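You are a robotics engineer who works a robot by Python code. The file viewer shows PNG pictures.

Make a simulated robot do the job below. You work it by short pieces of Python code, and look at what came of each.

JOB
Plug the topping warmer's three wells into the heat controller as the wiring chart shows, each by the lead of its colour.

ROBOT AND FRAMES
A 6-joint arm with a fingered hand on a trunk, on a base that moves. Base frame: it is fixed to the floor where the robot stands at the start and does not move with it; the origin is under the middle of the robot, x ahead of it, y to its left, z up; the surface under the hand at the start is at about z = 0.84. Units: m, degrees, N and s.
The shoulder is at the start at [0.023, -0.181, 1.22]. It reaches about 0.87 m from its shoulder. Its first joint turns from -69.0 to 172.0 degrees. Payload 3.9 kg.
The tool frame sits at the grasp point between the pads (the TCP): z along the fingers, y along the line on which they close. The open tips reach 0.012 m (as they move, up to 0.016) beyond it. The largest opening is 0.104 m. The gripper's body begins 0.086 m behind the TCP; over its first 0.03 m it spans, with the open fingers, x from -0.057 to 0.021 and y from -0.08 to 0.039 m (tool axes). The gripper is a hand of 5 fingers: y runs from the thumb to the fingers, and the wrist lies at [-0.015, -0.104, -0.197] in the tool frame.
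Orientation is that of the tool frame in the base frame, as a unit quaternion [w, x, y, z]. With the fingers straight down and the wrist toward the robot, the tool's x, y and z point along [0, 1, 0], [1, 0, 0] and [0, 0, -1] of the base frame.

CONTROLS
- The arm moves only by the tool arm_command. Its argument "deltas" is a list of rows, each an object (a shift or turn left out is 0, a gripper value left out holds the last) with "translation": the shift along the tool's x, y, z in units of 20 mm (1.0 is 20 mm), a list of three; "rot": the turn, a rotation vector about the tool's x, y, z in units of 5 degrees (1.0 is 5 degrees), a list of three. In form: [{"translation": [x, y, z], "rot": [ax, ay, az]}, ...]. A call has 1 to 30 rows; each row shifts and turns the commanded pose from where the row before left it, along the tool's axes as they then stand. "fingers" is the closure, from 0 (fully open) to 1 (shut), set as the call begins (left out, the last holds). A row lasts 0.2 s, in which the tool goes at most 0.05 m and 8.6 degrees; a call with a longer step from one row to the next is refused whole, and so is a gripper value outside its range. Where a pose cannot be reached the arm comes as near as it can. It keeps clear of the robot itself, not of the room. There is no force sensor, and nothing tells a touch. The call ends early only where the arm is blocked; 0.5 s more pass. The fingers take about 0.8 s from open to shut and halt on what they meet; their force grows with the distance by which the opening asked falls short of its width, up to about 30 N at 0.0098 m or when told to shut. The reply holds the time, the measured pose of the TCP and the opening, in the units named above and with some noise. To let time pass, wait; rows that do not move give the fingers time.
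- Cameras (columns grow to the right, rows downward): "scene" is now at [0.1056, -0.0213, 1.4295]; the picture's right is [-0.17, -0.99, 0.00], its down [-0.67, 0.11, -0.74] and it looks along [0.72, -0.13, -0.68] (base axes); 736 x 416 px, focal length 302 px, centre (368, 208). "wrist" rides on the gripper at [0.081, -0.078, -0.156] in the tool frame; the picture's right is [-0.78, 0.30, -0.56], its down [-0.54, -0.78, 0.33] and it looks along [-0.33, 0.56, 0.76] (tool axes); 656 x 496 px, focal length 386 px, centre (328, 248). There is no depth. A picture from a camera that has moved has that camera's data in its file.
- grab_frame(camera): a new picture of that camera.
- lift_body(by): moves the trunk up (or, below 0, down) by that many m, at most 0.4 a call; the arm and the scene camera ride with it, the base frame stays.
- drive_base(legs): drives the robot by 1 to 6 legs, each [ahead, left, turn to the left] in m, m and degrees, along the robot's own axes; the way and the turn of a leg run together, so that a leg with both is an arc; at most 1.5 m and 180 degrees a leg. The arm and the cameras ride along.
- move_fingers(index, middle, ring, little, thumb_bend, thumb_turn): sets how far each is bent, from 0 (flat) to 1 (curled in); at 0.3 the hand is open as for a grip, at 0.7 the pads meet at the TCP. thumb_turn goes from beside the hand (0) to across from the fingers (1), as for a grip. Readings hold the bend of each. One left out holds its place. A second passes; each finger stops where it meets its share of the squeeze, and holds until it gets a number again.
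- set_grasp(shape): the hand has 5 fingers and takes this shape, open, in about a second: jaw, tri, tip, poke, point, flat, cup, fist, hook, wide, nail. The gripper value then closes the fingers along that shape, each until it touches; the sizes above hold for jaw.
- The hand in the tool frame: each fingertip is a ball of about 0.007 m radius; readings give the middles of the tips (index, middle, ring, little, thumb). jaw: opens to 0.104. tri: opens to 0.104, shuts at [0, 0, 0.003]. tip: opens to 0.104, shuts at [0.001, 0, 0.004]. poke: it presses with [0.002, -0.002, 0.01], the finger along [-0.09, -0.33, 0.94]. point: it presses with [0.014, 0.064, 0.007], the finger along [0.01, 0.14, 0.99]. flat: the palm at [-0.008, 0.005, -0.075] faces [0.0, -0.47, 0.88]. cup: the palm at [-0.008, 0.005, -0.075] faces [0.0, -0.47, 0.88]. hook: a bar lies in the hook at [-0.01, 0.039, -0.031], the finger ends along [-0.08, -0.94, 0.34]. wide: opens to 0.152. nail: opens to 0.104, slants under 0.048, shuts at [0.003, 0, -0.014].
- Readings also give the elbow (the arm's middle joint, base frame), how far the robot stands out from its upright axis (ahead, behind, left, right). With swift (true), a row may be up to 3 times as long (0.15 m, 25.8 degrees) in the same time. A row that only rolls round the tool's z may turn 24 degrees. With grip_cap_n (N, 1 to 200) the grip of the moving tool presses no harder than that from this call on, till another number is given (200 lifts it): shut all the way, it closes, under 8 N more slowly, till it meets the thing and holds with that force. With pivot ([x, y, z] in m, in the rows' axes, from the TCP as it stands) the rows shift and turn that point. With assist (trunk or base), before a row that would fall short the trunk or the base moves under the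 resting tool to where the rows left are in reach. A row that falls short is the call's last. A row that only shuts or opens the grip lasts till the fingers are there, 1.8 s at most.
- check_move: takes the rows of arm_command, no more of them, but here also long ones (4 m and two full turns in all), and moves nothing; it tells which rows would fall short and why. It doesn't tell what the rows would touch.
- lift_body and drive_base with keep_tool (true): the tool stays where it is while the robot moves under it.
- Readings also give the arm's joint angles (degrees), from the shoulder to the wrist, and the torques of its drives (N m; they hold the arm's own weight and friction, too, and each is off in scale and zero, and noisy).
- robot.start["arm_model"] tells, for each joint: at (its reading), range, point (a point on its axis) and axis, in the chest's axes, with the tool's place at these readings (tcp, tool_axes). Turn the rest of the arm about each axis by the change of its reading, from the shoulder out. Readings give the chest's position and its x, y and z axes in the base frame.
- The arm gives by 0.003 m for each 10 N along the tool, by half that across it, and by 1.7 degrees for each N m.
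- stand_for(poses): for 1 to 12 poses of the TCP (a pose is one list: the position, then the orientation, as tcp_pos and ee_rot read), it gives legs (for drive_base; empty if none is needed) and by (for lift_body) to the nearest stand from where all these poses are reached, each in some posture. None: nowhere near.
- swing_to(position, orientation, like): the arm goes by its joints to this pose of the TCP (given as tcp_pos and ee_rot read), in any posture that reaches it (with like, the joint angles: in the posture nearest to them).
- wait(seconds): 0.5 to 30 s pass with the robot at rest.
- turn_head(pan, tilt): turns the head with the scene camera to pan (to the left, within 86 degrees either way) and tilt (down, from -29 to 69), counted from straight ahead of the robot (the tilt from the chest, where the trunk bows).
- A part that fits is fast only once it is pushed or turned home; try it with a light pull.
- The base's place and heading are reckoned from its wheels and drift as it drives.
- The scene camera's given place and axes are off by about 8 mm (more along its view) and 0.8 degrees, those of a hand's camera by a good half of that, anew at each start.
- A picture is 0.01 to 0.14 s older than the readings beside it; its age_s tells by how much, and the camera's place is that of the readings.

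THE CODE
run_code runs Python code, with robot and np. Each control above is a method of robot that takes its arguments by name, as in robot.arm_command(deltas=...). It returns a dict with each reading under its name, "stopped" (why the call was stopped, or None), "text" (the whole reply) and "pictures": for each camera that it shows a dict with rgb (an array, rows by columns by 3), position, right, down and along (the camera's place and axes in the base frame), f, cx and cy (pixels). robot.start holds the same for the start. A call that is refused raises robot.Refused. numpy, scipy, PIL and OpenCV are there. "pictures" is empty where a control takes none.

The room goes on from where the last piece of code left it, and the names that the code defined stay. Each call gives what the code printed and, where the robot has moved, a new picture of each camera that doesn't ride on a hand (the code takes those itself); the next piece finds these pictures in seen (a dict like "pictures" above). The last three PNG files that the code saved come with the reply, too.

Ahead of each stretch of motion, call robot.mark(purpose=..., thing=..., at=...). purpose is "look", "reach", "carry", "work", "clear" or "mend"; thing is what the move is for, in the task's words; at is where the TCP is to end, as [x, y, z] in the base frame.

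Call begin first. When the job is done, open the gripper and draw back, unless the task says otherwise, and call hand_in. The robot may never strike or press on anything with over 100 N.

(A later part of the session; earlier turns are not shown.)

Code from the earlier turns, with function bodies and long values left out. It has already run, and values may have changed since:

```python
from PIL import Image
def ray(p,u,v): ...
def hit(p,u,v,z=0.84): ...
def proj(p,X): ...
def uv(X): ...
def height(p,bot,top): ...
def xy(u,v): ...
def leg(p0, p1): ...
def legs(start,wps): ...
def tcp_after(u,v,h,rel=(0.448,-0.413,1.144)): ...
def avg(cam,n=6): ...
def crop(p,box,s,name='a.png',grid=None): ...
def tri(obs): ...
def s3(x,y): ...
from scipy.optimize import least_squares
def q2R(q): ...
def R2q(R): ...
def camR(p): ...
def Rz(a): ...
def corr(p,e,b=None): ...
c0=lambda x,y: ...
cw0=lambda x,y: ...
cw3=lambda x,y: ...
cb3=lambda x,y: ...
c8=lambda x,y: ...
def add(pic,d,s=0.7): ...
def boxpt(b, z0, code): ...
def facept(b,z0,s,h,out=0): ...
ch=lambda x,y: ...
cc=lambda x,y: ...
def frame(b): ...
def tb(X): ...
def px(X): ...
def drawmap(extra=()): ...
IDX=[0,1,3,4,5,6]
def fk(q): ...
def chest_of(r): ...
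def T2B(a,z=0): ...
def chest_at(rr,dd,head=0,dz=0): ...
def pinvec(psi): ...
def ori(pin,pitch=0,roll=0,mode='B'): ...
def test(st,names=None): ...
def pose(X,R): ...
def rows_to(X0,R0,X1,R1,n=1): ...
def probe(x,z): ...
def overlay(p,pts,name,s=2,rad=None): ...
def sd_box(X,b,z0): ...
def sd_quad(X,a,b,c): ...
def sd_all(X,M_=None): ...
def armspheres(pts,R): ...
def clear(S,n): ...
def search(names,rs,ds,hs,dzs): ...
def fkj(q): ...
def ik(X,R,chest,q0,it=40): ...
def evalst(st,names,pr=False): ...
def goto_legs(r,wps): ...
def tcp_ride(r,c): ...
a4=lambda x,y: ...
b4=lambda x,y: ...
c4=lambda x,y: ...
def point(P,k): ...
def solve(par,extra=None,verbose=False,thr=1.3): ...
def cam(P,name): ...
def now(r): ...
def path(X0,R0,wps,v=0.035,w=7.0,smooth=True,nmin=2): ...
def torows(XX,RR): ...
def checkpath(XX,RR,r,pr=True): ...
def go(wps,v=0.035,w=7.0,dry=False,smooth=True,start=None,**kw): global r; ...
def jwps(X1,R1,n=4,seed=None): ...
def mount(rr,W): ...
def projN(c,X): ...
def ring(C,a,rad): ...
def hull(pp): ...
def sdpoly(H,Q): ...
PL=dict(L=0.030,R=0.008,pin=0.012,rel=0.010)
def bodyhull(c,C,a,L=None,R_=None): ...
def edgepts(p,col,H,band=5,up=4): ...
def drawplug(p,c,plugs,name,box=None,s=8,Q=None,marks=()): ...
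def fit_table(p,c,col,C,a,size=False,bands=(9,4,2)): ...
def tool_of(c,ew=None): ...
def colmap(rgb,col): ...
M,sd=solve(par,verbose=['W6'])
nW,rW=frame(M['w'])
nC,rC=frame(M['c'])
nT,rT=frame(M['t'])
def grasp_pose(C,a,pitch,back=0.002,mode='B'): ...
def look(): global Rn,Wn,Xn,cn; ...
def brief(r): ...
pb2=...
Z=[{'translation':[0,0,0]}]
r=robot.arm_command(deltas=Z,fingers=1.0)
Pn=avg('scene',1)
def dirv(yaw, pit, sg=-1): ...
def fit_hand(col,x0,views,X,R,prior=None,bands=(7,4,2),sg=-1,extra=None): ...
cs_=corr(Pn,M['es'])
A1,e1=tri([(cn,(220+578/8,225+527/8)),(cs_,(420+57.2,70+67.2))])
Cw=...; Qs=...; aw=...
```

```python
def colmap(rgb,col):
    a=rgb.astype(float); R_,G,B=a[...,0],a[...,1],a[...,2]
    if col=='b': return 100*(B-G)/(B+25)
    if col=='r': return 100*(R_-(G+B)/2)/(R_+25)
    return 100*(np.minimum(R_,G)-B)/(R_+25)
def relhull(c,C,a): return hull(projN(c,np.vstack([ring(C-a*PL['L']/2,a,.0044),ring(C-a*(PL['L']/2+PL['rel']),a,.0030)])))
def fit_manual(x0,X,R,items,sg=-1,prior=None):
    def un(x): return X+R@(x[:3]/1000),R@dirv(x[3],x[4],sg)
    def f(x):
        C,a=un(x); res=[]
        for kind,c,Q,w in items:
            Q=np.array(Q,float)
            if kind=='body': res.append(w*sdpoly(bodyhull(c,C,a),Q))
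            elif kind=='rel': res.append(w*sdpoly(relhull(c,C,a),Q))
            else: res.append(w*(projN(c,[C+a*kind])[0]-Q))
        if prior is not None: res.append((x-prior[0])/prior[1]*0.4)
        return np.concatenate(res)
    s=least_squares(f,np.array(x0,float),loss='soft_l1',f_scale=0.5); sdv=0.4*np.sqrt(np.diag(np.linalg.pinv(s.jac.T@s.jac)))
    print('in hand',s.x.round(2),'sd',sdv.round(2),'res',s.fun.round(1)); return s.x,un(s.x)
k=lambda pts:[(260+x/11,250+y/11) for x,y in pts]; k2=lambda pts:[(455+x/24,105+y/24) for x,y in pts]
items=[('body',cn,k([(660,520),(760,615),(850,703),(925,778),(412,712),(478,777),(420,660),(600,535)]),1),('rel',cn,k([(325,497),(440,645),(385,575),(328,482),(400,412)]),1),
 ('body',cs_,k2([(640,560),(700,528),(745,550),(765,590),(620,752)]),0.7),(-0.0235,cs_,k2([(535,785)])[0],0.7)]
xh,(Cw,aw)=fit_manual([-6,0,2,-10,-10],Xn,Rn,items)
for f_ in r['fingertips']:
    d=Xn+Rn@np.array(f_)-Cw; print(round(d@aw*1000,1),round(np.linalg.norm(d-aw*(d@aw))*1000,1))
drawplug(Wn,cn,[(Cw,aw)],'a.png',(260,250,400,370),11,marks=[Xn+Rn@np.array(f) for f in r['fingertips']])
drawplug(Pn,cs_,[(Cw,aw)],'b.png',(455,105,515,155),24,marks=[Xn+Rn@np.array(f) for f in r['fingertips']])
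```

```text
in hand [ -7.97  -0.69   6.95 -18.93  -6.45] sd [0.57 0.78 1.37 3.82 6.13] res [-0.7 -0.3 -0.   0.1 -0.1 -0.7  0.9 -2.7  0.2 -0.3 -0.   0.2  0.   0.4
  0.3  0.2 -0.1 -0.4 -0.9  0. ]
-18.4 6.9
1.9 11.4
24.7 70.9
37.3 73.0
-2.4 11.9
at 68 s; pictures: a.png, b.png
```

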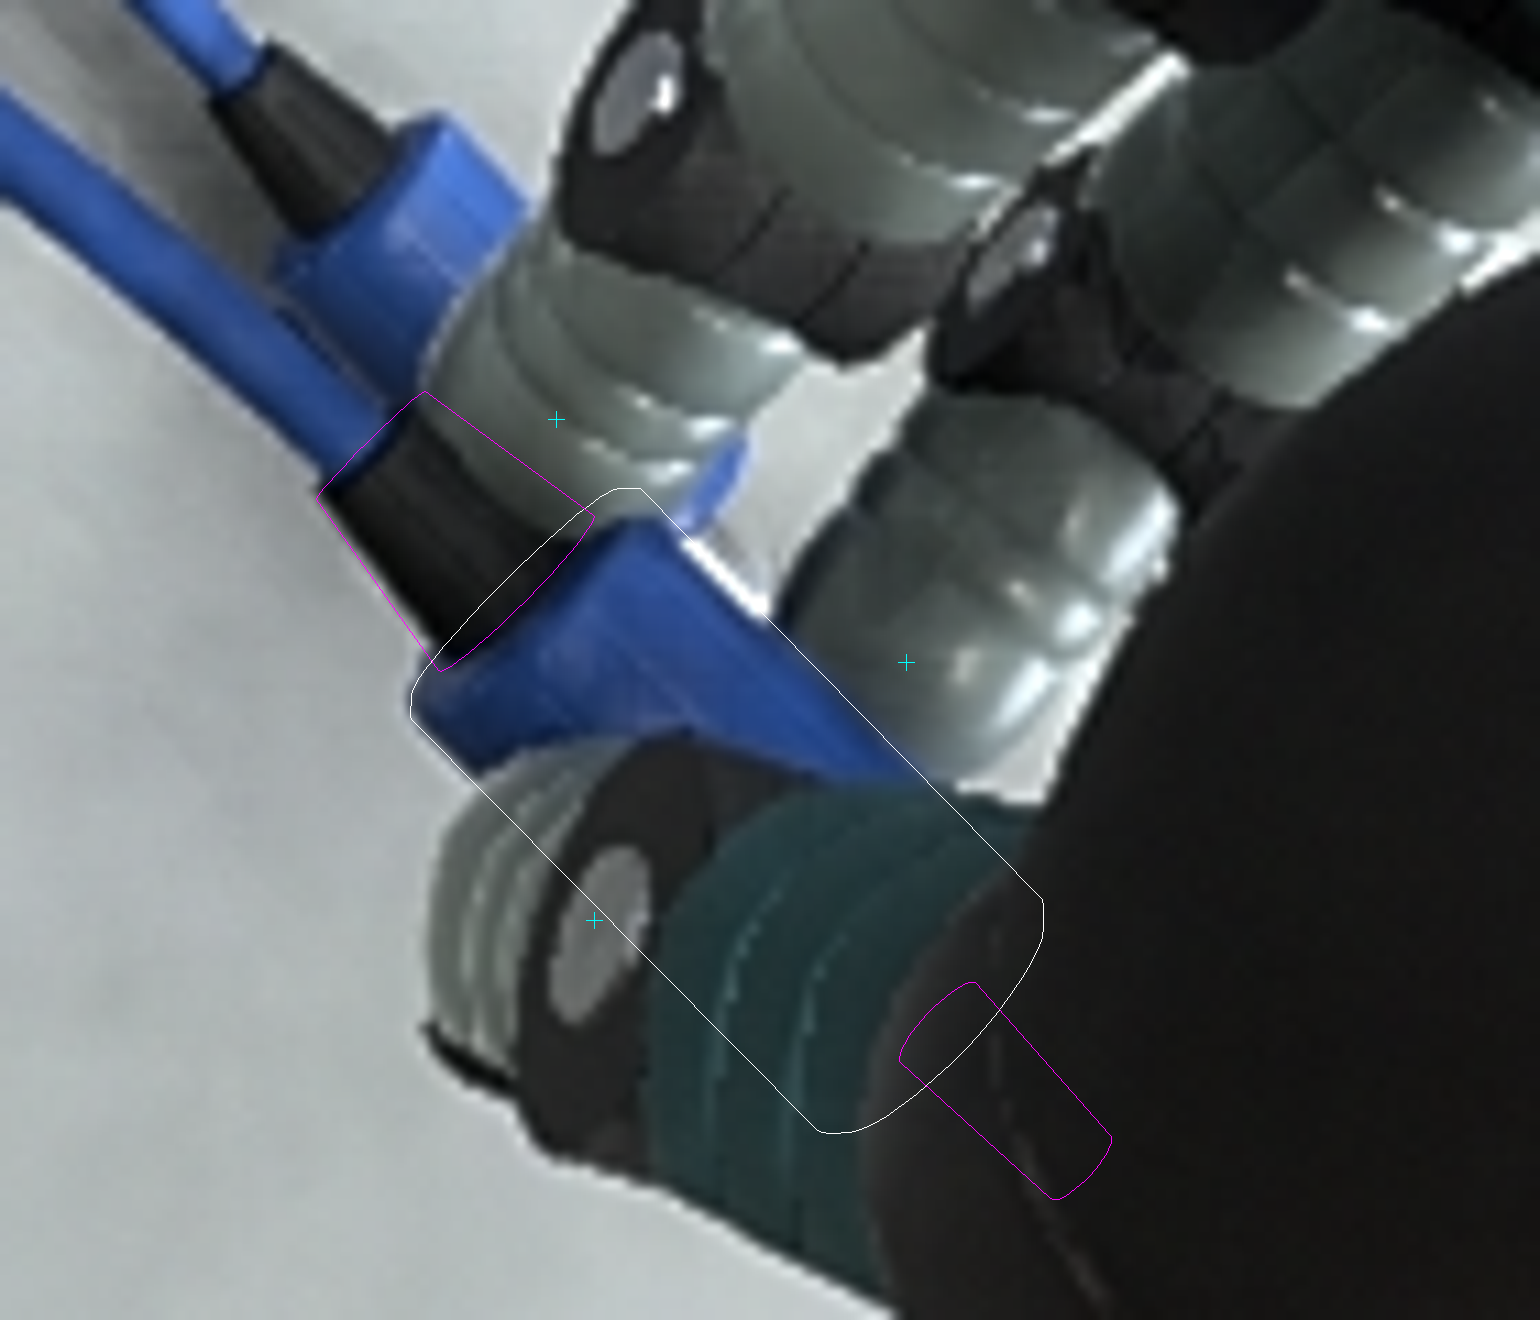

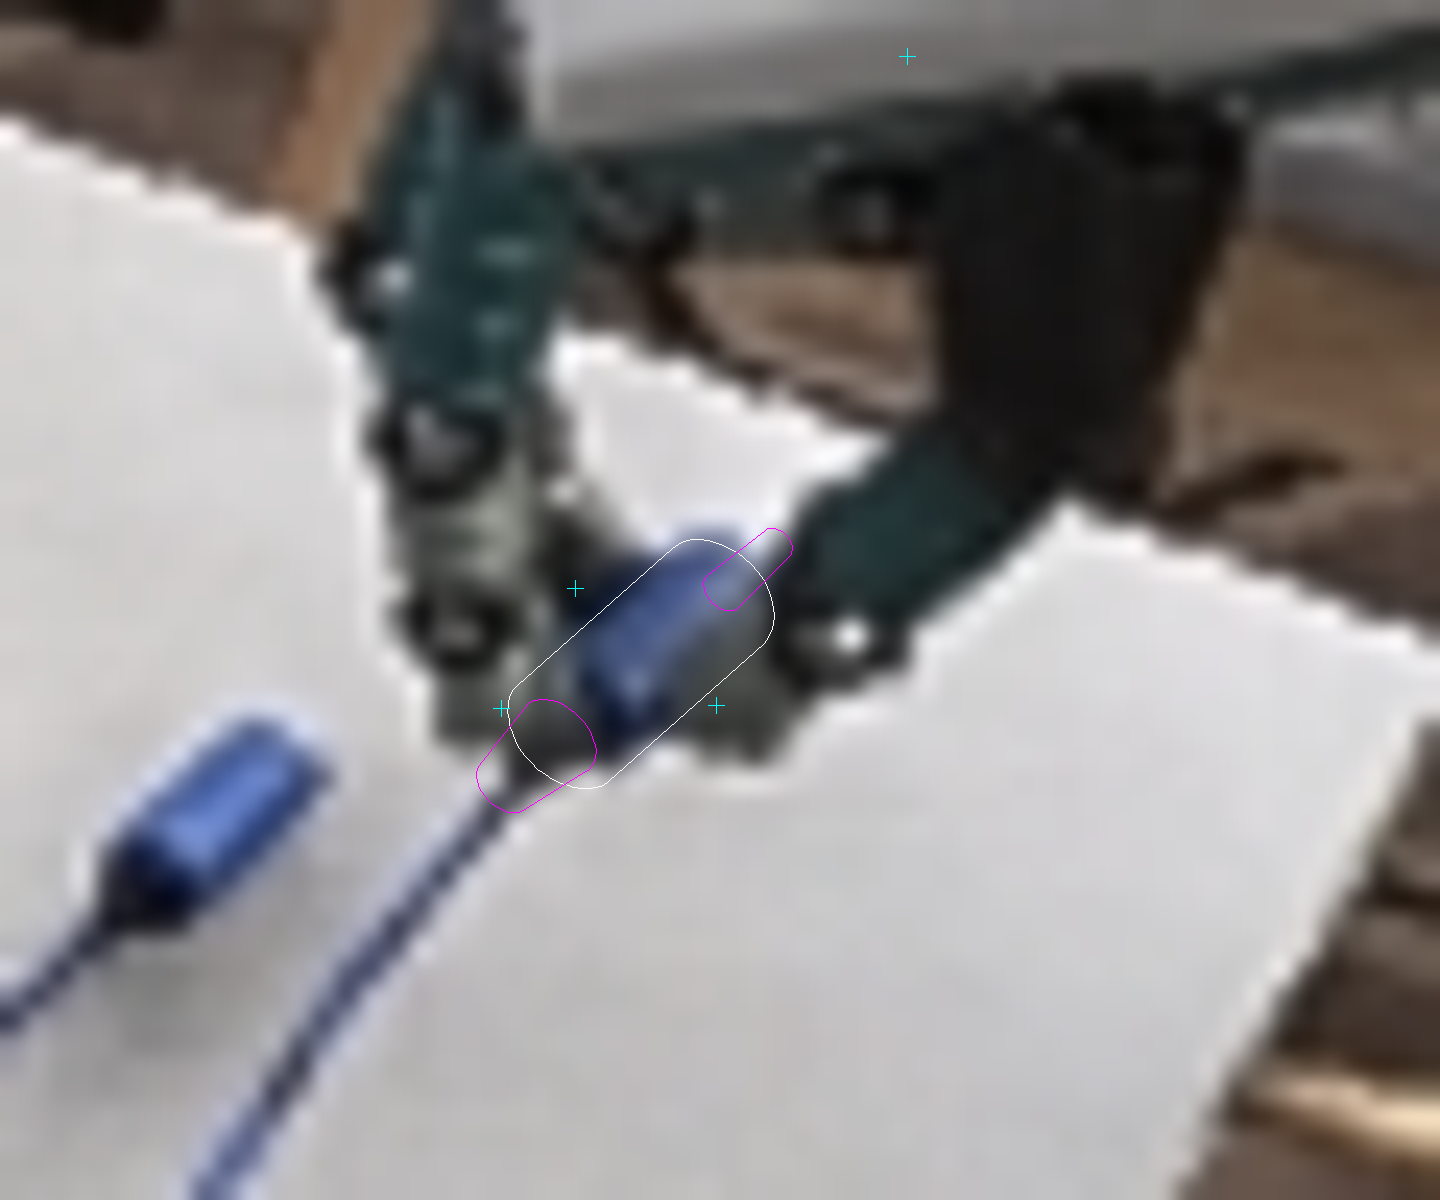

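```python
Xd=T2B((0.495,0.41),0.8585); Rd=ori(pinvec(-6),5)
robot.mark(purpose="mend", thing="blue lead's plug, askew in the grip", at=list(map(float,Xd)))
go([(Xd+np.array([0,0,0.015]),Rd),(Xd,Rd)],v=0.02,start=(Xn,Rn))
r=robot.arm_command(deltas=Z,fingers=0.68); print(r['fingertips'])
look(); Rh=ori(pinvec(8),35)
go([(Xn+np.array([0,0,0.03]),ori(pinvec(-2),12)),(Xn+np.array([0,0,0.05])+nT*0.01,Rh)],v=0.02,start=(Xn,Rn))
r=robot.set_grasp(shape='tip'); print(r['bend'],r['fingertips'])
look(); Image.fromarray(Wn['rgb']).resize((1312,992),Image.BICUBIC).save('w.png')
```

```text
rows 6 ikerr 0.1 arm (0.13, 'table', 'wrist', 6) hand (9,) 
 qmin [  8.  58.   0.  51.  76. -76. -64.] qmax [ 34.  68.   0.  72.  93. -62. -55.] dqmax 10.0
{'stopped': None, 'time_s': 69.7, 'tcp_pos': [0.6507, 0.2986, 0.8607], 'ee_rot': [-0.002, 0.996, -0.077, -0.043], 'opening': 0.0027, 'bend': [0.67, 0.67, 1.0, 1.0, 0.68, 1.0], 'joint angles': [8.4, 65.6, 0.0, 71.1, 92.0, -61.5, -57.4], 'joint torques': [7.36, 16.82, 0.33, 1.83, -0.39, 0.39, 0.04], 'chest position': [1.3923, 0.2536, 1.2442]}
!! ["joints allow a turn about the tool's z of: [30.0, -30.0]"]
 err mm [-2.8 -2.   2.2] deg [-0.16 -0.04  0.17]
[[0.0083, 0.024, 0.004], [-0.0082, 0.0243, 0.0043], [-0.026, -0.0071, -0.0561], [-0.0366, -0.0091, -0.0641], [-0.0004, -0.0252, 0.0026]]
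rows 8 ikerr 57.8 arm (0.129, 'warmer', 'wrist', 7) hand (9,) 
 qmin [-31.  64.   0.  69.  23. -62. -59.] qmax [ 10.  87.   0. 101.  98. -23.  23.] dqmax 33.0
would fall short: row 4, 5, 6, 7 (row 4: the arm can't take that pose from this posture; short by 0.005 m and 4.0 degrees; the last pose is in reach with the trunk moved by 0.05 m; with assist the robot looks for a place from which the rows are in reach)
[0.31, 0.91, 0.95, 0.96, 0.34, 0.97] [[0.0014, 0.0576, 0.0027], [-0.0088, -0.0029, -0.0432], [-0.026, -0.0071, -0.0561], [-0.0361, -0.0083, -0.0622], [-0.0001, -0.0589, 0.0016]]
at 72 s; pictures: scene, w.png
```

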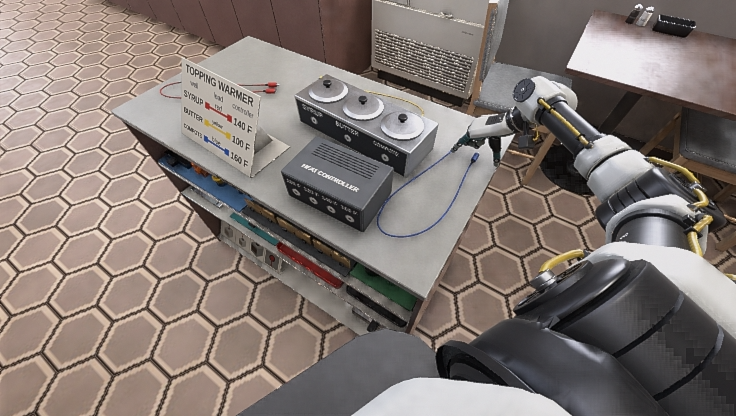

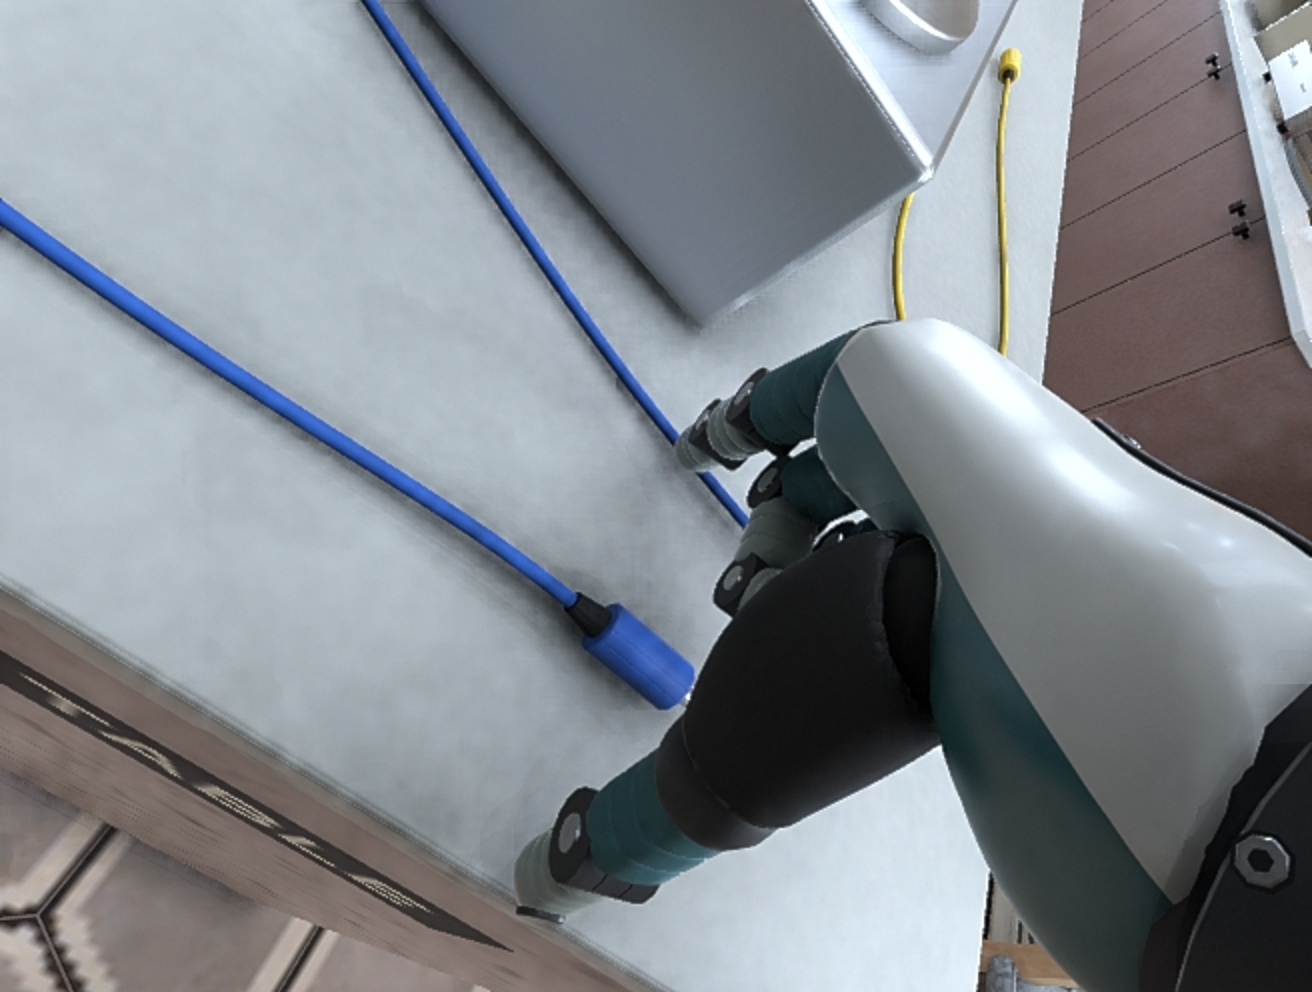

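```python
_go=go
def go(*a,**k):
    ok=_go(*a,**k)
    if not ok and not k.get('dry'): raise RuntimeError('path not in reach, nothing moved')
    if ok and ('out of reach' in r['text'] or r['stopped']): raise RuntimeError('move ended short')
    return ok
look(); pb2=fit_table(Wn,cn,'b',hit(cn,320,328,.848),pinvec(3),False,(9,4,2)); print(tb(pb2[0]))
cp,cR=chest_of(r)
for dz in(0,0.04):
  for pit in(10,15,20,25,30,40):
    o=[]
    for k,(X,R) in {'b2':grasp_pose(pb2[0],pb2[1],pit),'b2up':(pb2[0]+np.array([0,0,0.04]),ori(pb2[1],pit)),'c160':(point(M,'cs3')+nC*.04,ori(-nC,pit,0 if pit>28 else 20))}.items():
        q,e,pts=ik(X,R,(cp+np.array([0,0,dz]),cR),[10,40,0,70,40,-55,-40],100); o.append((k,round(e,1),q[IDX].round().astype(int).tolist()))
    print(dz,pit,o)
```

```text
plug [0.6437 0.3034 0.8482] psi -0.8 L 0.0280 R 0.0074 med 0.3 245
[0.4951 0.4202]
0 10 [('b2', np.float64(0.0), [1, 67, 76, 88, -51, -50]), ('b2up', np.float64(0.0), [-2, 73, 79, 93, -49, -47]), ('c160', np.float64(0.0), [-15, -2, 137, 16, -65, -30])]
0 15 [('b2', np.float64(0.0), [-6, 70, 81, 85, -42, -46]), ('b2up', np.float64(0.1), [-12, 79, 85, 93, -37, -44]), ('c160', np.float64(0.0), [-15, -9, 137, 10, -64, -37])]
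0 20 [('b2', np.float64(0.0), [-13, 72, 86, 79, -33, -40]), ('b2up', np.float64(1.4), [-27, 90, 89, 94, -20, -36]), ('c160', np.float64(0.0), [-16, -16, 136, 5, -60, -44])]
0 25 [('b2', np.float64(0.0), [-19, 74, 90, 68, -26, -31]), ('b2up', np.float64(20.9), [-26, 85, 93, 74, -19, -24]), ('c160', np.float64(0.0), [-17, -22, 136, 1, -56, -51])]
0 30 [('b2', np.float64(0.0), [-23, 73, 92, 53, -21, -19]), ('b2up', np.float64(13.9), [-33, 85, 93, 47, -13, 0]), ('c160', np.float64(70.7), [-6, -23, 130, -24, -71, -60])]
0 40 [('b2', np.float64(0.0), [-25, 67, 92, 21, -18, 0]), ('b2up', np.float64(6.7), [-38, 85, 82, -35, -4, 75]), ('c160', np.float64(112.3), [-10, -23, 129, -30, -57, -69])]
0.04 10 [('b2', np.float64(0.0), [6, 60, 70, 83, -52, -56]), ('b2up', np.float64(0.0), [3, 66, 74, 87, -52, -51]), ('c160', np.float64(0.0), [-17, -2, 131, 18, -57, -33])]
0.04 15 [('b2', np.float64(0.0), [0, 61, 76, 80, -45, -52]), ('b2up', np.float64(0.0), [-4, 68, 80, 84, -43, -48]), ('c160', np.float64(0.0), [-18, -8, 131, 12, -55, -38])]
0.04 20 [('b2', np.float64(0.0), [-6, 62, 80, 75, -38, -47]), ('b2up', np.float64(0.0), [-10, 70, 85, 79, -35, -42]), ('c160', np.float64(0.1), [-19, -13, 130, 7, -52, -44])]
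0.04 25 [('b2', np.float64(0.0), [-10, 62, 84, 66, -32, -41]), ('b2up', np.float64(0.0), [-16, 72, 88, 69, -28, -34]), ('c160', np.float64(0.0), [-20, -18, 130, 3, -47, -49])]
0.04 30 [('b2', np.float64(0.0), [-13, 61, 86, 55, -27, -34]), ('b2up', np.float64(0.0), [-20, 71, 91, 55, -23, -23]), ('c160', np.float64(46.7), [-10, -23, 125, -22, -63, -56])]
0.04 40 [('b2', np.float64(0.0), [-16, 57, 87, 29, -21, -20]), ('b2up', np.float64(0.0), [-23, 66, 91, 24, -19, -5]), ('c160', np.float64(84.4), [-13, -23, 122, -29, -49, -62])]
at 74 s; pictures: none, as the robot has not moved
```

```python
Xg,Rg=grasp_pose(pb2[0],pb2[1],12,back=0.001)
robot.mark(purpose="reach", thing="blue lead's plug", at=list(map(float,Xg)))
go([(Xg+np.array([0,0,0.008]),Rg),(Xg+np.array([0,0,0.0003]),Rg)],v=0.003,w=2.5,start=(Xn,Rn),fingers=0.73,grip_cap_n=12)
look(); pb2=fit_table(Wn,cn,'b',*pb2[:2],False,(4,2)); print('in tool',Rn.T@(pb2[0]-Xn),Rn.T@pb2[1],r['fingertips'])
drawplug(Wn,cn,[pb2[:2]],'a.png',(220,225,420,405),marks=[Xn+Rn@np.array(f) for f in r['fingertips']])
```

```text
rows 9 ikerr 0.0 arm (0.123, 'table', 'wrist', 9) hand (9,) 
 qmin [ -2.  65.   0.  69.  87. -62. -58.] qmax [ 10.  69.   0.  79.  91. -47. -48.] dqmax 4.0
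{'stopped': None, 'time_s': 76.7, 'tcp_pos': [0.6455, 0.3026, 0.8529], 'ee_rot': [-0.012, 0.987, -0.124, -0.101], 'opening': 0.0269, 'bend': [0.59, 0.93, 0.95, 0.96, 0.6, 1.0], 'joint angles': [-2.5, 69.1, 0.0, 79.3, 87.7, -46.4, -48.0], 'joint torques': [5.33, 15.45, 0.21, 1.22, -0.53, 0.26, 0.02], 'chest position': [1.3936, 0.253, 1.2453]}
!! ["joints allow a turn about the tool's z of: [10.0, -50.0]"]
 err mm [ 0.1 -0.4  1. ] deg [-0.16 -0.3  -0.07]
plug [0.6453 0.3039 0.8482] psi -0.4 L 0.0280 R 0.0074 med 0.39 259
in tool [-0.0012  0.0009  0.0042] [-0.979  -0.007   0.2035] [[-0.0004, 0.0213, 0.0041], [-0.0087, -0.0034, -0.0471], [-0.025, -0.007, -0.0553], [-0.0361, -0.0083, -0.0622], [0.0003, -0.0223, 0.0024]]
at 77 s; pictures: scene, a.png
```

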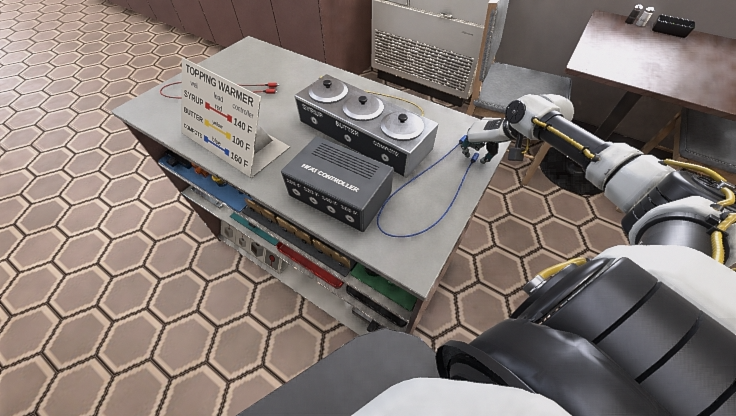

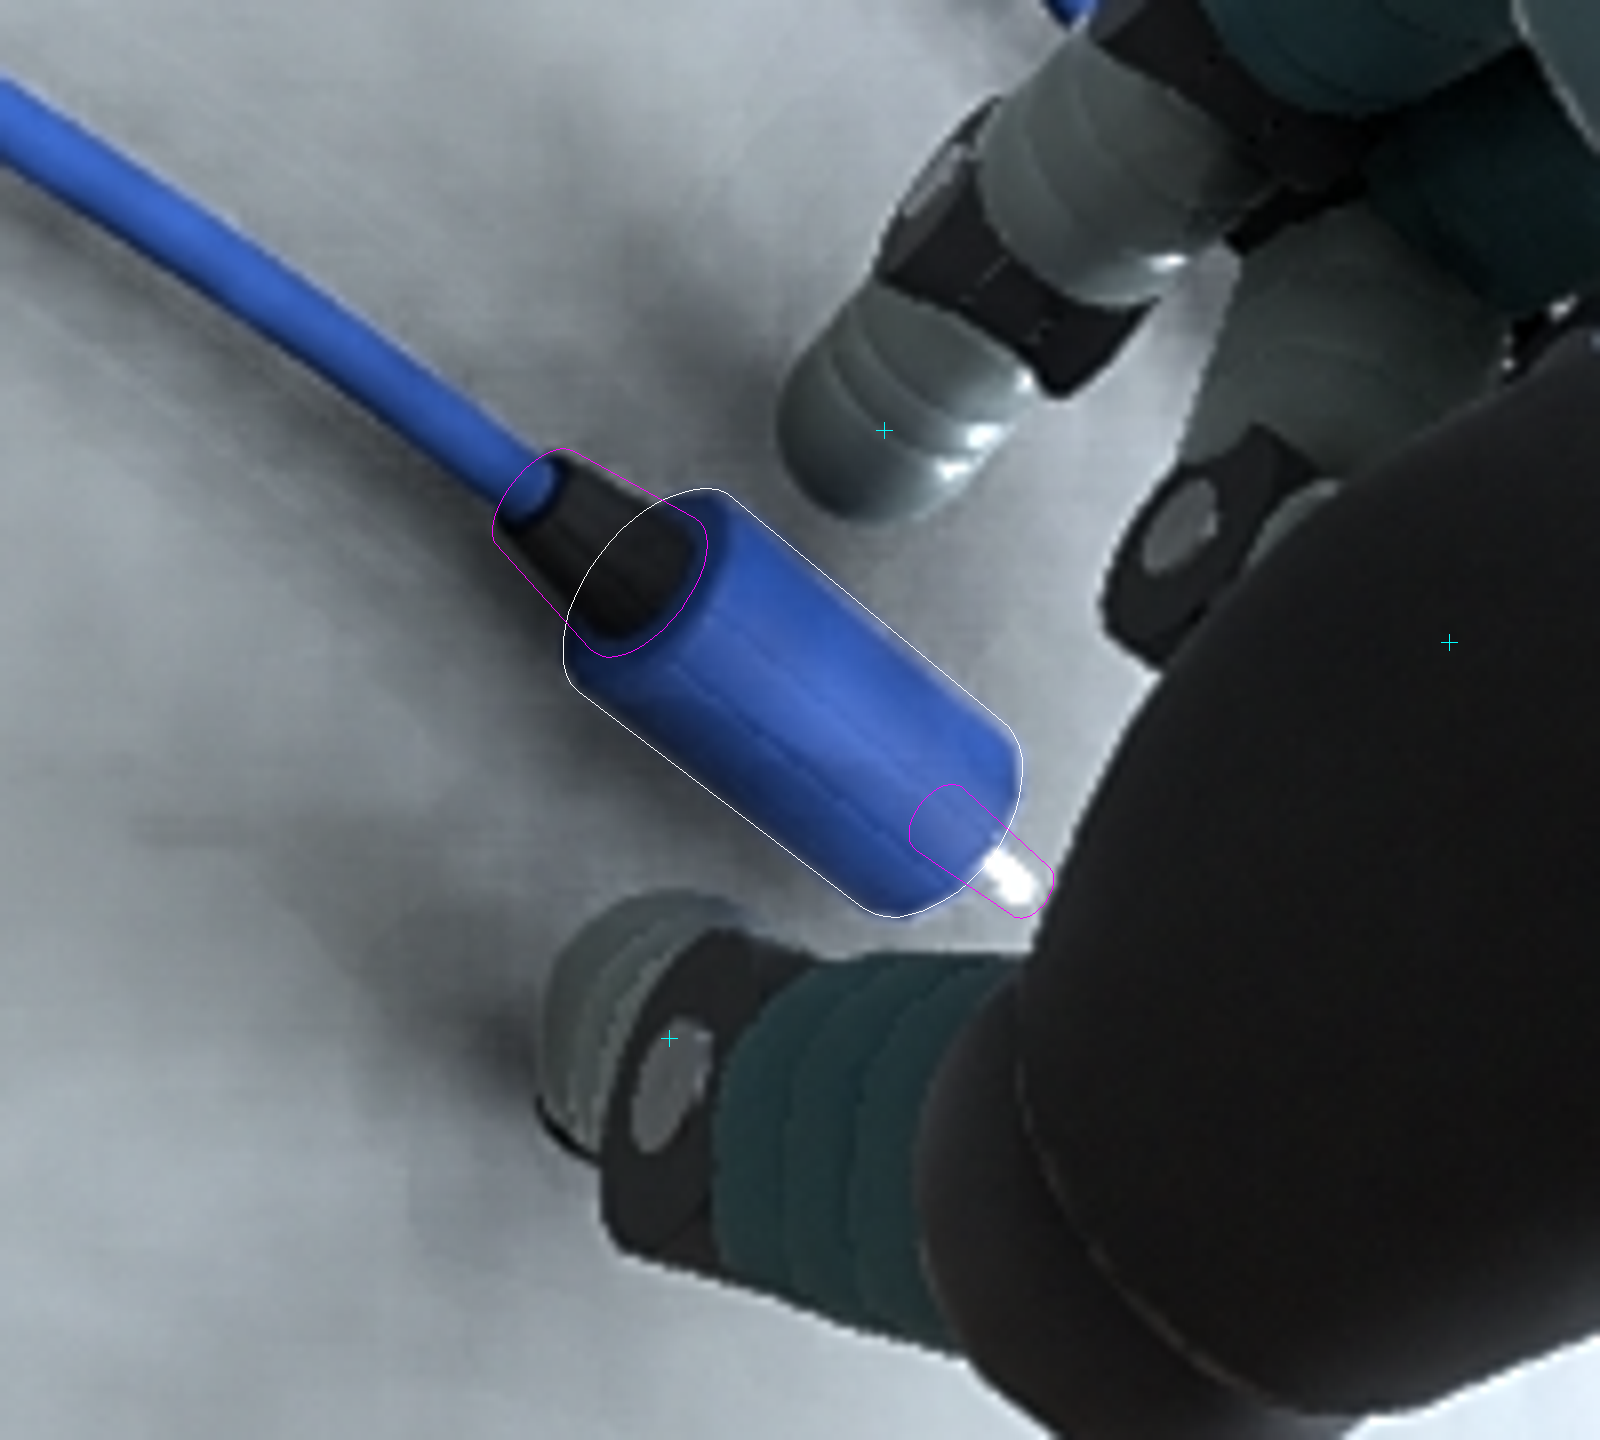

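```python
r=robot.arm_command(deltas=Z,fingers=1.0,grip_cap_n=12); brief(r); print(r['fingertips'])
look(); Wa=Wn; pbc=fit_table(Wn,cn,'b',*pb2[:2],False,(4,2)); print('in tool',Rn.T@(pbc[0]-Xn),Rn.T@pbc[1])
drawplug(Wn,cn,[pbc[:2]],'a.png',(260,250,400,370),11,Q=pbc[2],marks=[Xn+Rn@np.array(f) for f in r['fingertips']])
```

```text
{'stopped': None, 'time_s': 77.5, 'tcp_pos': [0.646, 0.3014, 0.8536], 'ee_rot': [-0.011, 0.987, -0.122, -0.104], 'opening': 0.0045, 'bend': [0.62, 0.93, 0.95, 0.96, 0.67, 1.0], 'joint angles': [-2.7, 69.3, 0.0, 79.5, 87.8, -46.0, -48.0], 'joint torques': [3.69, 15.81, 0.23, 0.54, -0.95, -0.05, 0.01], 'chest position': [1.393, 0.2518, 1.244]}
!! ["joints allow a turn about the tool's z of: [10.0, -50.0]"]
[[0.0001, 0.0131, 0.007], [-0.0087, -0.0034, -0.0471], [-0.025, -0.007, -0.0553], [-0.0361, -0.0083, -0.0622], [0.0007, -0.0126, 0.0037]]
plug [0.6439 0.3008 0.8482] psi -0.0 L 0.0280 R 0.0074 med 0.3 178
in tool [-0.0016  0.0018  0.0061] [-0.9782 -0.0158  0.2071]
at 77 s; pictures: scene, a.png
```

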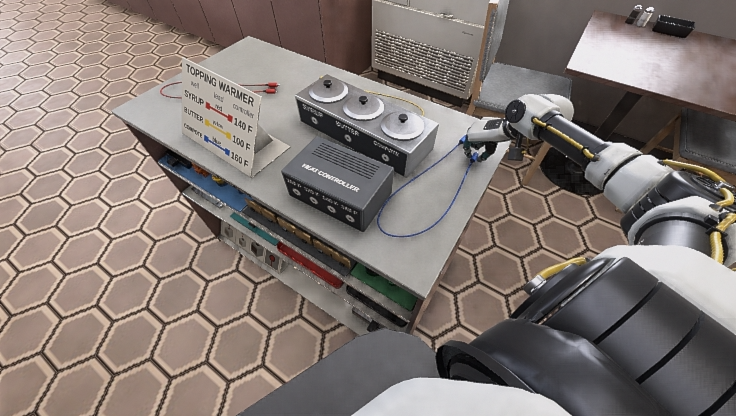

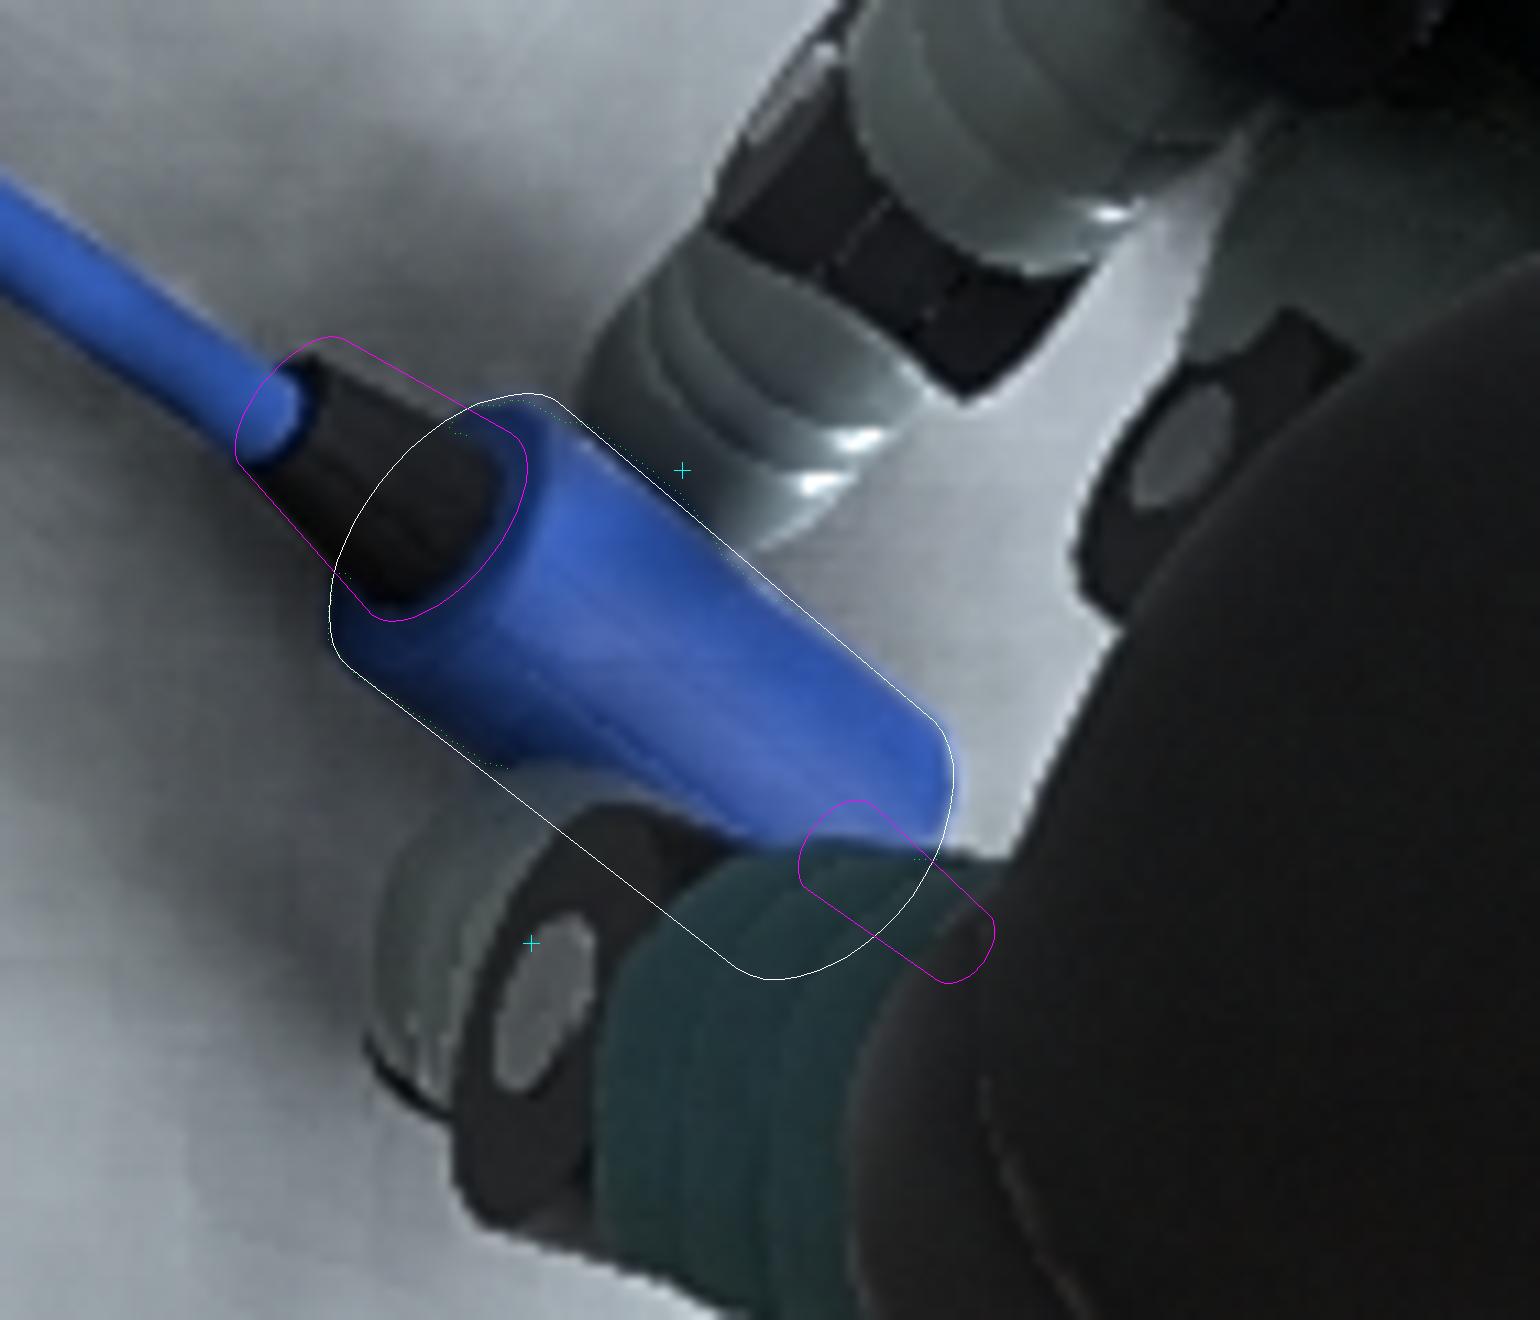

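```python
robot.mark(purpose="carry", thing="blue lead's plug to 160 F", at=list(map(float,point(M,'cs3')+nC*0.03)))
go([(Xn+np.array([0,0,0.02]),Rn),(Xn+np.array([0,0,0.05])-rT*0.025+nT*0.015,Rn)],v=0.018,start=(Xn,Rn))
r=robot.move_fingers(middle=0,ring=0,little=0); brief(r); print(r['fingertips'])
look(); Wb=Wn
def tipmid(r): f=np.array(r['fingertips']); return (f[0]+f[4])/2
xh=np.array([-1.6,1.8,6.1,-0.9,12]); 
xh,(Cw,aw),Qs=fit_hand('b',xh,[(Wn,cn,1)],Xn,Rn,prior=(xh,np.array([2,1,2,2,30])),bands=(9,4,2))
drawplug(Wn,cn,[(Cw,aw)],'a.png',(260,250,400,370),11,Q=Qs[0],marks=[Xn+Rn@np.array(f) for f in r['fingertips']])
```

```text
rows 6 ikerr 0.0 arm (0.124, 'table', 'wrist', 0) hand (9,) 
 qmin [ -7.  69.   0.  78.  88. -47. -49.] qmax [ -2.  77.   0.  87.  93. -43. -38.] dqmax 3.0
{'stopped': None, 'time_s': 79.1, 'tcp_pos': [0.653, 0.2738, 0.9028], 'ee_rot': [-0.015, 0.987, -0.121, -0.104], 'opening': 0.0081, 'bend': [0.65, 1.0, 1.0, 1.0, 0.66, 1.0], 'joint angles': [-6.6, 77.1, 0.0, 88.4, 87.8, -43.8, -36.7], 'joint torques': [6.62, 16.58, 0.32, 1.04, -0.75, 0.71, 0.06], 'chest position': [1.3921, 0.2534, 1.2441]}
!! ["joints allow a turn about the tool's z of: [10.0, -70.0]"]
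 err mm [-2.1 -0.1 -1. ] deg [ 0.48 -0.02  0.07]
{'stopped': None, 'time_s': 80.4, 'tcp_pos': [0.653, 0.2738, 0.9026], 'ee_rot': [-0.014, 0.987, -0.121, -0.104], 'opening': 0.0098, 'bend': [0.65, 0.91, 0.93, 0.94, 0.66, 1.0], 'joint angles': [-6.6, 77.1, 0.0, 88.4, 87.8, -43.8, -36.8], 'joint torques': [6.51, 16.97, 0.13, 0.86, -0.68, 0.73, 0.03], 'chest position': [1.3921, 0.2535, 1.2441]}
[[0.0013, 0.0115, 0.0046], [-0.0094, -0.0016, -0.0457], [-0.0265, -0.0052, -0.0529], [-0.0361, -0.0086, -0.0587], [0.0001, -0.0128, 0.0024]]
in hand [-1.57 -0.4   4.64 -7.21 -1.15] med 0.37
at 80 s; pictures: scene, a.png
```

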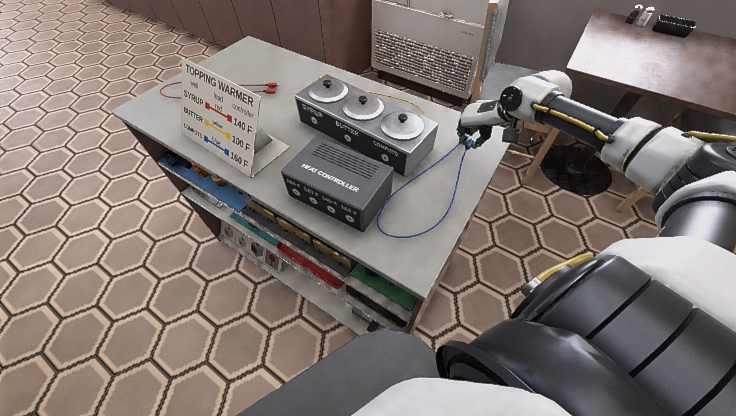

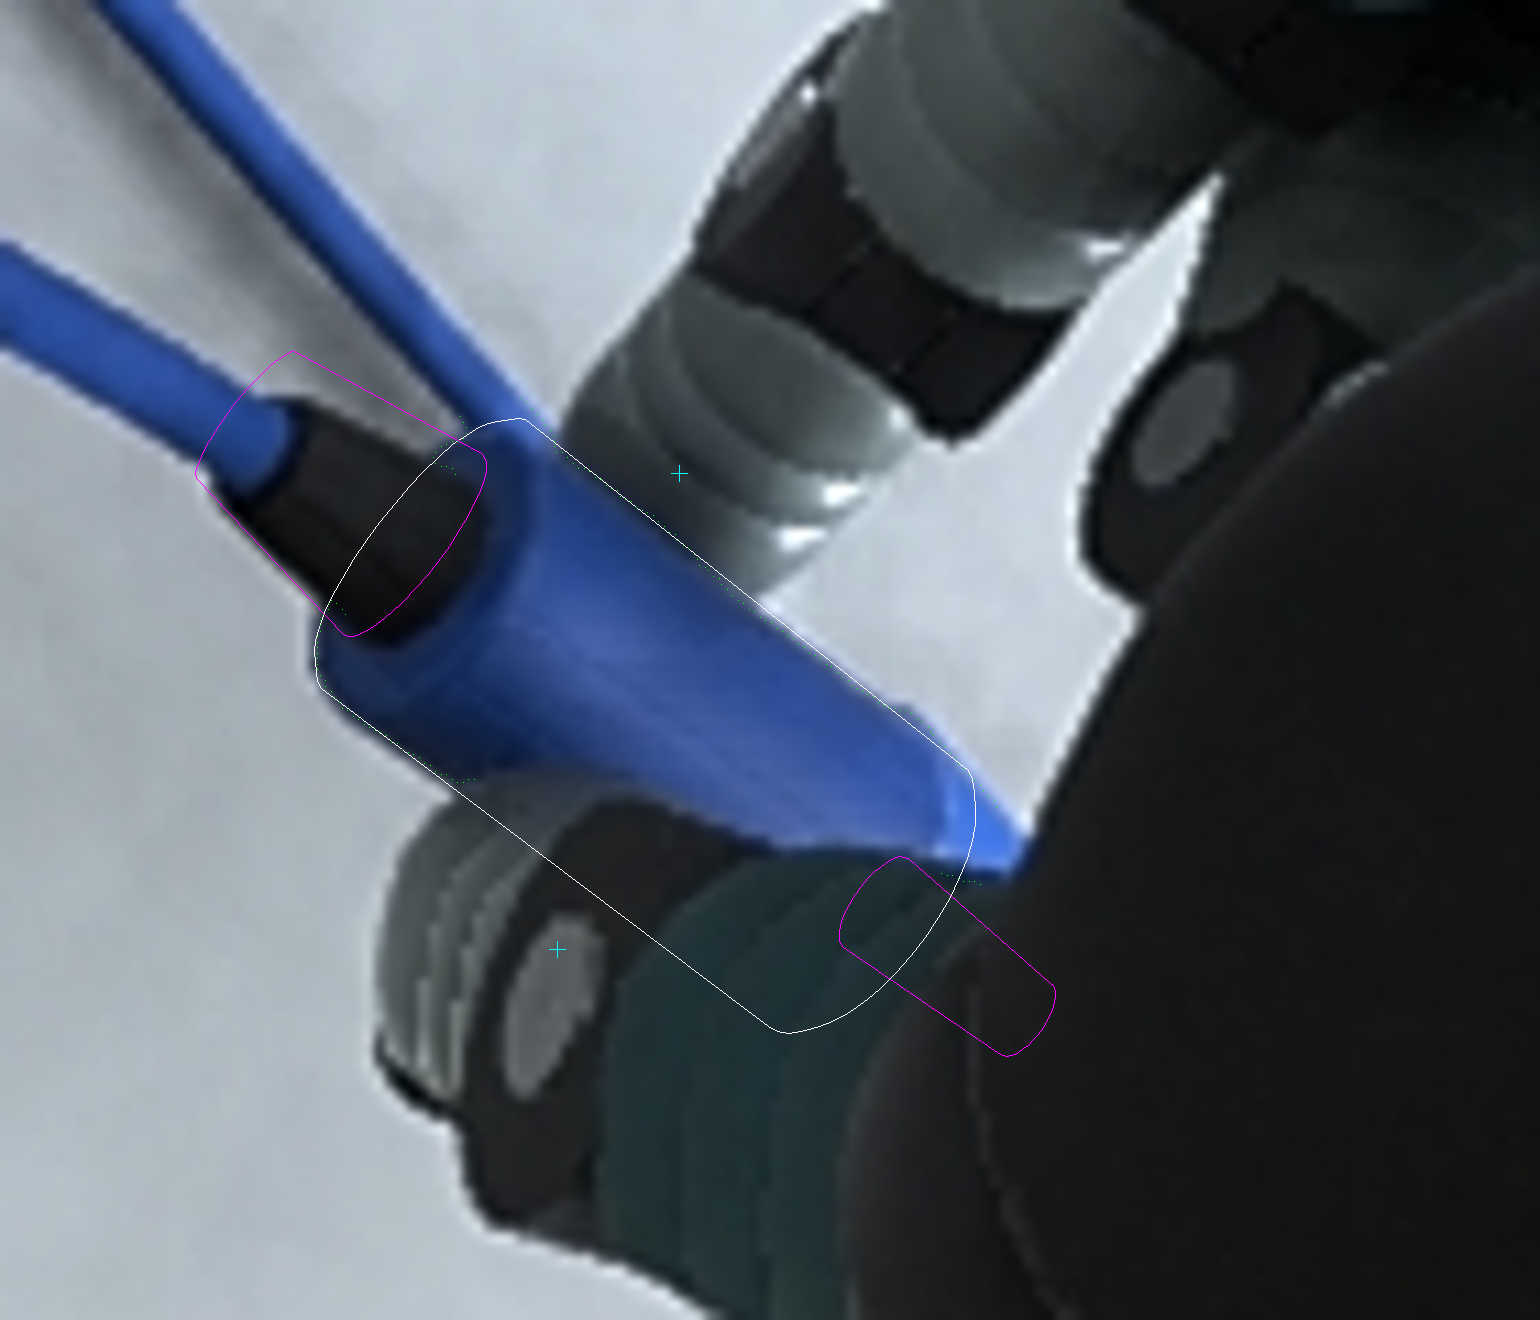

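```python
def chain(pts,rad,name,n=3):
    o=[]
    for a,b,ra,rb in zip(pts[:-1],pts[1:],rad[:-1],rad[1:]):
        for t in np.linspace(0,1,n+1): o.append(([*(np.array(a)*(1-t)+np.array(b)*t),ra*(1-t)+rb*t],name))
    return o
def mkhand(flat=True,op=0.0):
    o=chain([(0.006,0.022,-0.078),(0.004,0.034+op*.4,-0.038),(0.002,0.025+op*.8,-0.015),(0.001,0.012+op,0.004)],[.011,.0095,.009,.007],'index')
    o+=chain([(0.004,-0.035,-0.095),(0.003,-0.04-op*.2,-0.06),(0.001,-0.043-op*.5,-0.035),(0,-0.03-op*.8,-0.008),(0,-0.0125-op,0.003)],[.018,.018,.012,.011,.008],'thumb')
    for nm,m,t,c in(('middle',(-0.011,0.024,-0.077),(-0.0112,0.1067,-0.0192),(-0.009,-0.002,-0.047)),('ring',(-0.028,0.02,-0.078),(-0.0327,0.096,-0.0235),(-0.025,-0.005,-0.055)),('little',(-0.044,0.012,-0.082),(-0.053,0.076,-0.0367),(-0.036,-0.008,-0.062))):
        o+=chain([m,t],[.0105,.007],nm,8) if flat else chain([m,(m[0],m[1]+0.008,m[2]+0.04),(c[0],c[1]+0.008,c[2]+0.012),c],[.0105,.0095,.009,.007],nm)
    for x in(-0.044,-0.027,-0.01,0.007):
        p0=np.array([x,0.005,-0.075])-0.014*np.array([0,-.47,.88]); o+=chain([p0,p0-0.085*np.array([0,.88,.47])],[.014,.016],'palm',6)
    o+=[([0.086,-0.086,-0.167,0.03],'camera'),([-0.015,-0.06,-0.14,0.034],'flange')]
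    return np.array([a for a,b in o]),[b for a,b in o]
HAND=mkhand(True)
def handclear(X,R,H=None):
    H=H or HAND; S=H[0].copy(); S[:,:3]=S[:,:3]@R.T+X; o=sd_all(S[:,:3]); out={}
    for nm in sorted(set(H[1])):
        ii=[i for i,n in enumerate(H[1]) if n==nm]; k=min(o,key=lambda k:(o[k][ii]-S[ii,3]).min()); out[nm]=(k,round(float((o[k][ii]-S[ii,3]).min()*1000)))
    return out
def align(a_tool,a_world,roll):
    # tool orientation that lays the held plug's axis along a_world, the pinch line rolled by `roll`
    def fr(a,y): a=a/np.linalg.norm(a); y=y-a*(a@y); y/=np.linalg.norm(y); return np.array([a,y,np.cross(a,y)]).T
    sg=1 if a_tool[0]<0 else -1
    left=np.cross([0,0,1.],a_world)*sg; y=left*np.cos(np.radians(roll))+np.array([0,0,1.])*np.sin(np.radians(roll))
    return fr(np.array(a_world,float),y)@fr(np.array(a_tool,float),np.array([0,1.,0])).T
def plugpose(S,n,gap,roll,xh,side=0,up=0,sg=-1):
    # pin tip `gap` before the face
    a=dirv(xh[3],xh[4],sg); R=align(a,-n,roll); rt=np.array([-n[1],n[0],0])
    tipw=S+n*gap+rt*side+np.array([0,0,up]); return tipw-R@(np.array(xh[:3])/1000+a*(PL['L']/2+PL['pin'])),R
xh=np.array([-1.2,0,4.5,-1,10.])
for roll in(20,25,30):
    print(roll,'c160',handclear(*plugpose(point(M,'cs3'),nC,-0.0095,roll,xh)))
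    print(roll,'comp in',handclear(*plugpose(point(M,'ws2'),nW,-0.0095,roll,xh)))
    print(roll,'comp pre',handclear(*plugpose(point(M,'ws2'),nW,0.004,roll,xh)))
Xo,Ro=plugpose(point(M,'cs3'),nC,0.02,25,xh,side=0.02,up=0.008)
w=[(T2B((0.46,0.25),0.925),ori(pinvec(-2),11,8)),(T2B((0.45,0.08),0.925),ori(pinvec(-2),11,18)),(T2B((0.41,0.005),0.905),Ro),(Xo,Ro)]
go(w,v=0.03,start=(Xn,Rn),dry=True)
```

```text
20 c160 {'camera': ('table', 137), 'flange': ('ctrl', 64), 'index': ('ctrl', 9), 'little': ('ctrl', 11), 'middle': ('ctrl', 4), 'palm': ('ctrl', 24), 'ring': ('ctrl', 2), 'thumb': ('ctrl', 6)}
20 comp in {'camera': ('ctrl', 57), 'flange': ('warmer', 42), 'index': ('warmer', 9), 'little': ('warmer', 12), 'middle': ('warmer', 5), 'palm': ('warmer', 26), 'ring': ('warmer', 3), 'thumb': ('warmer', 6)}
20 comp pre {'camera': ('ctrl', 56), 'flange': ('ctrl', 43), 'index': ('ctrl', 17), 'little': ('warmer', 12), 'middle': ('warmer', 17), 'palm': ('ctrl', 22), 'ring': ('warmer', 4), 'thumb': ('ctrl', -1)}
25 c160 {'camera': ('table', 126), 'flange': ('ctrl', 66), 'index': ('ctrl', 9), 'little': ('ctrl', 15), 'middle': ('ctrl', 9), 'palm': ('ctrl', 22), 'ring': ('ctrl', 9), 'thumb': ('ctrl', 6)}
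25 comp in {'camera': ('ctrl', 56), 'flange': ('warmer', 41), 'index': ('warmer', 9), 'little': ('lids', 15), 'middle': ('warmer', 10), 'palm': ('warmer', 23), 'ring': ('warmer', 10), 'thumb': ('warmer', 6)}
25 comp pre {'camera': ('ctrl', 55), 'flange': ('ctrl', 42), 'index': ('ctrl', 16), 'little': ('warmer', 17), 'middle': ('warmer', 20), 'palm': ('ctrl', 18), 'ring': ('warmer', 10), 'thumb': ('ctrl', -1)}
30 c160 {'camera': ('table', 114), 'flange': ('ctrl', 68), 'index': ('ctrl', 9), 'little': ('ctrl', 19), 'middle': ('ctrl', 15), 'palm': ('ctrl', 20), 'ring': ('ctrl', 15), 'thumb': ('ctrl', 6)}
30 comp in {'camera': ('ctrl', 58), 'flange': ('warmer', 40), 'index': ('warmer', 9), 'little': ('lids', 15), 'middle': ('warmer', 17), 'palm': ('warmer', 19), 'ring': ('warmer', 16), 'thumb': ('warmer', 6)}
30 comp pre {'camera': ('ctrl', 56), 'flange': ('ctrl', 42), 'index': ('ctrl', 16), 'little': ('lids', 19), 'middle': ('warmer', 25), 'palm': ('ctrl', 13), 'ring': ('warmer', 16), 'thumb': ('ctrl', 0)}
rows 18 ikerr 85.9 arm (0.104, 'ctrl', 'wrist', 18) hand (-0.006, 'warmer', 'middle', 1) 
 qmin [-44.   4.   0.  88.  -1. -56. -50.] qmax [ -6. 104.   0. 144. 126. -16.  31.] dqmax 31.0
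would fall short: row 2, 3, 4, 5, 6, 7, 8, 9, 10, 11, 12, 13, 14 (row 2: the arm can't take that pose from this posture; short by 0.017 m and 1.0 degrees; another posture of the arm reaches the last pose; with assist the robot looks for a place from which the rows are in reach)
at 80 s; pictures: scene
```

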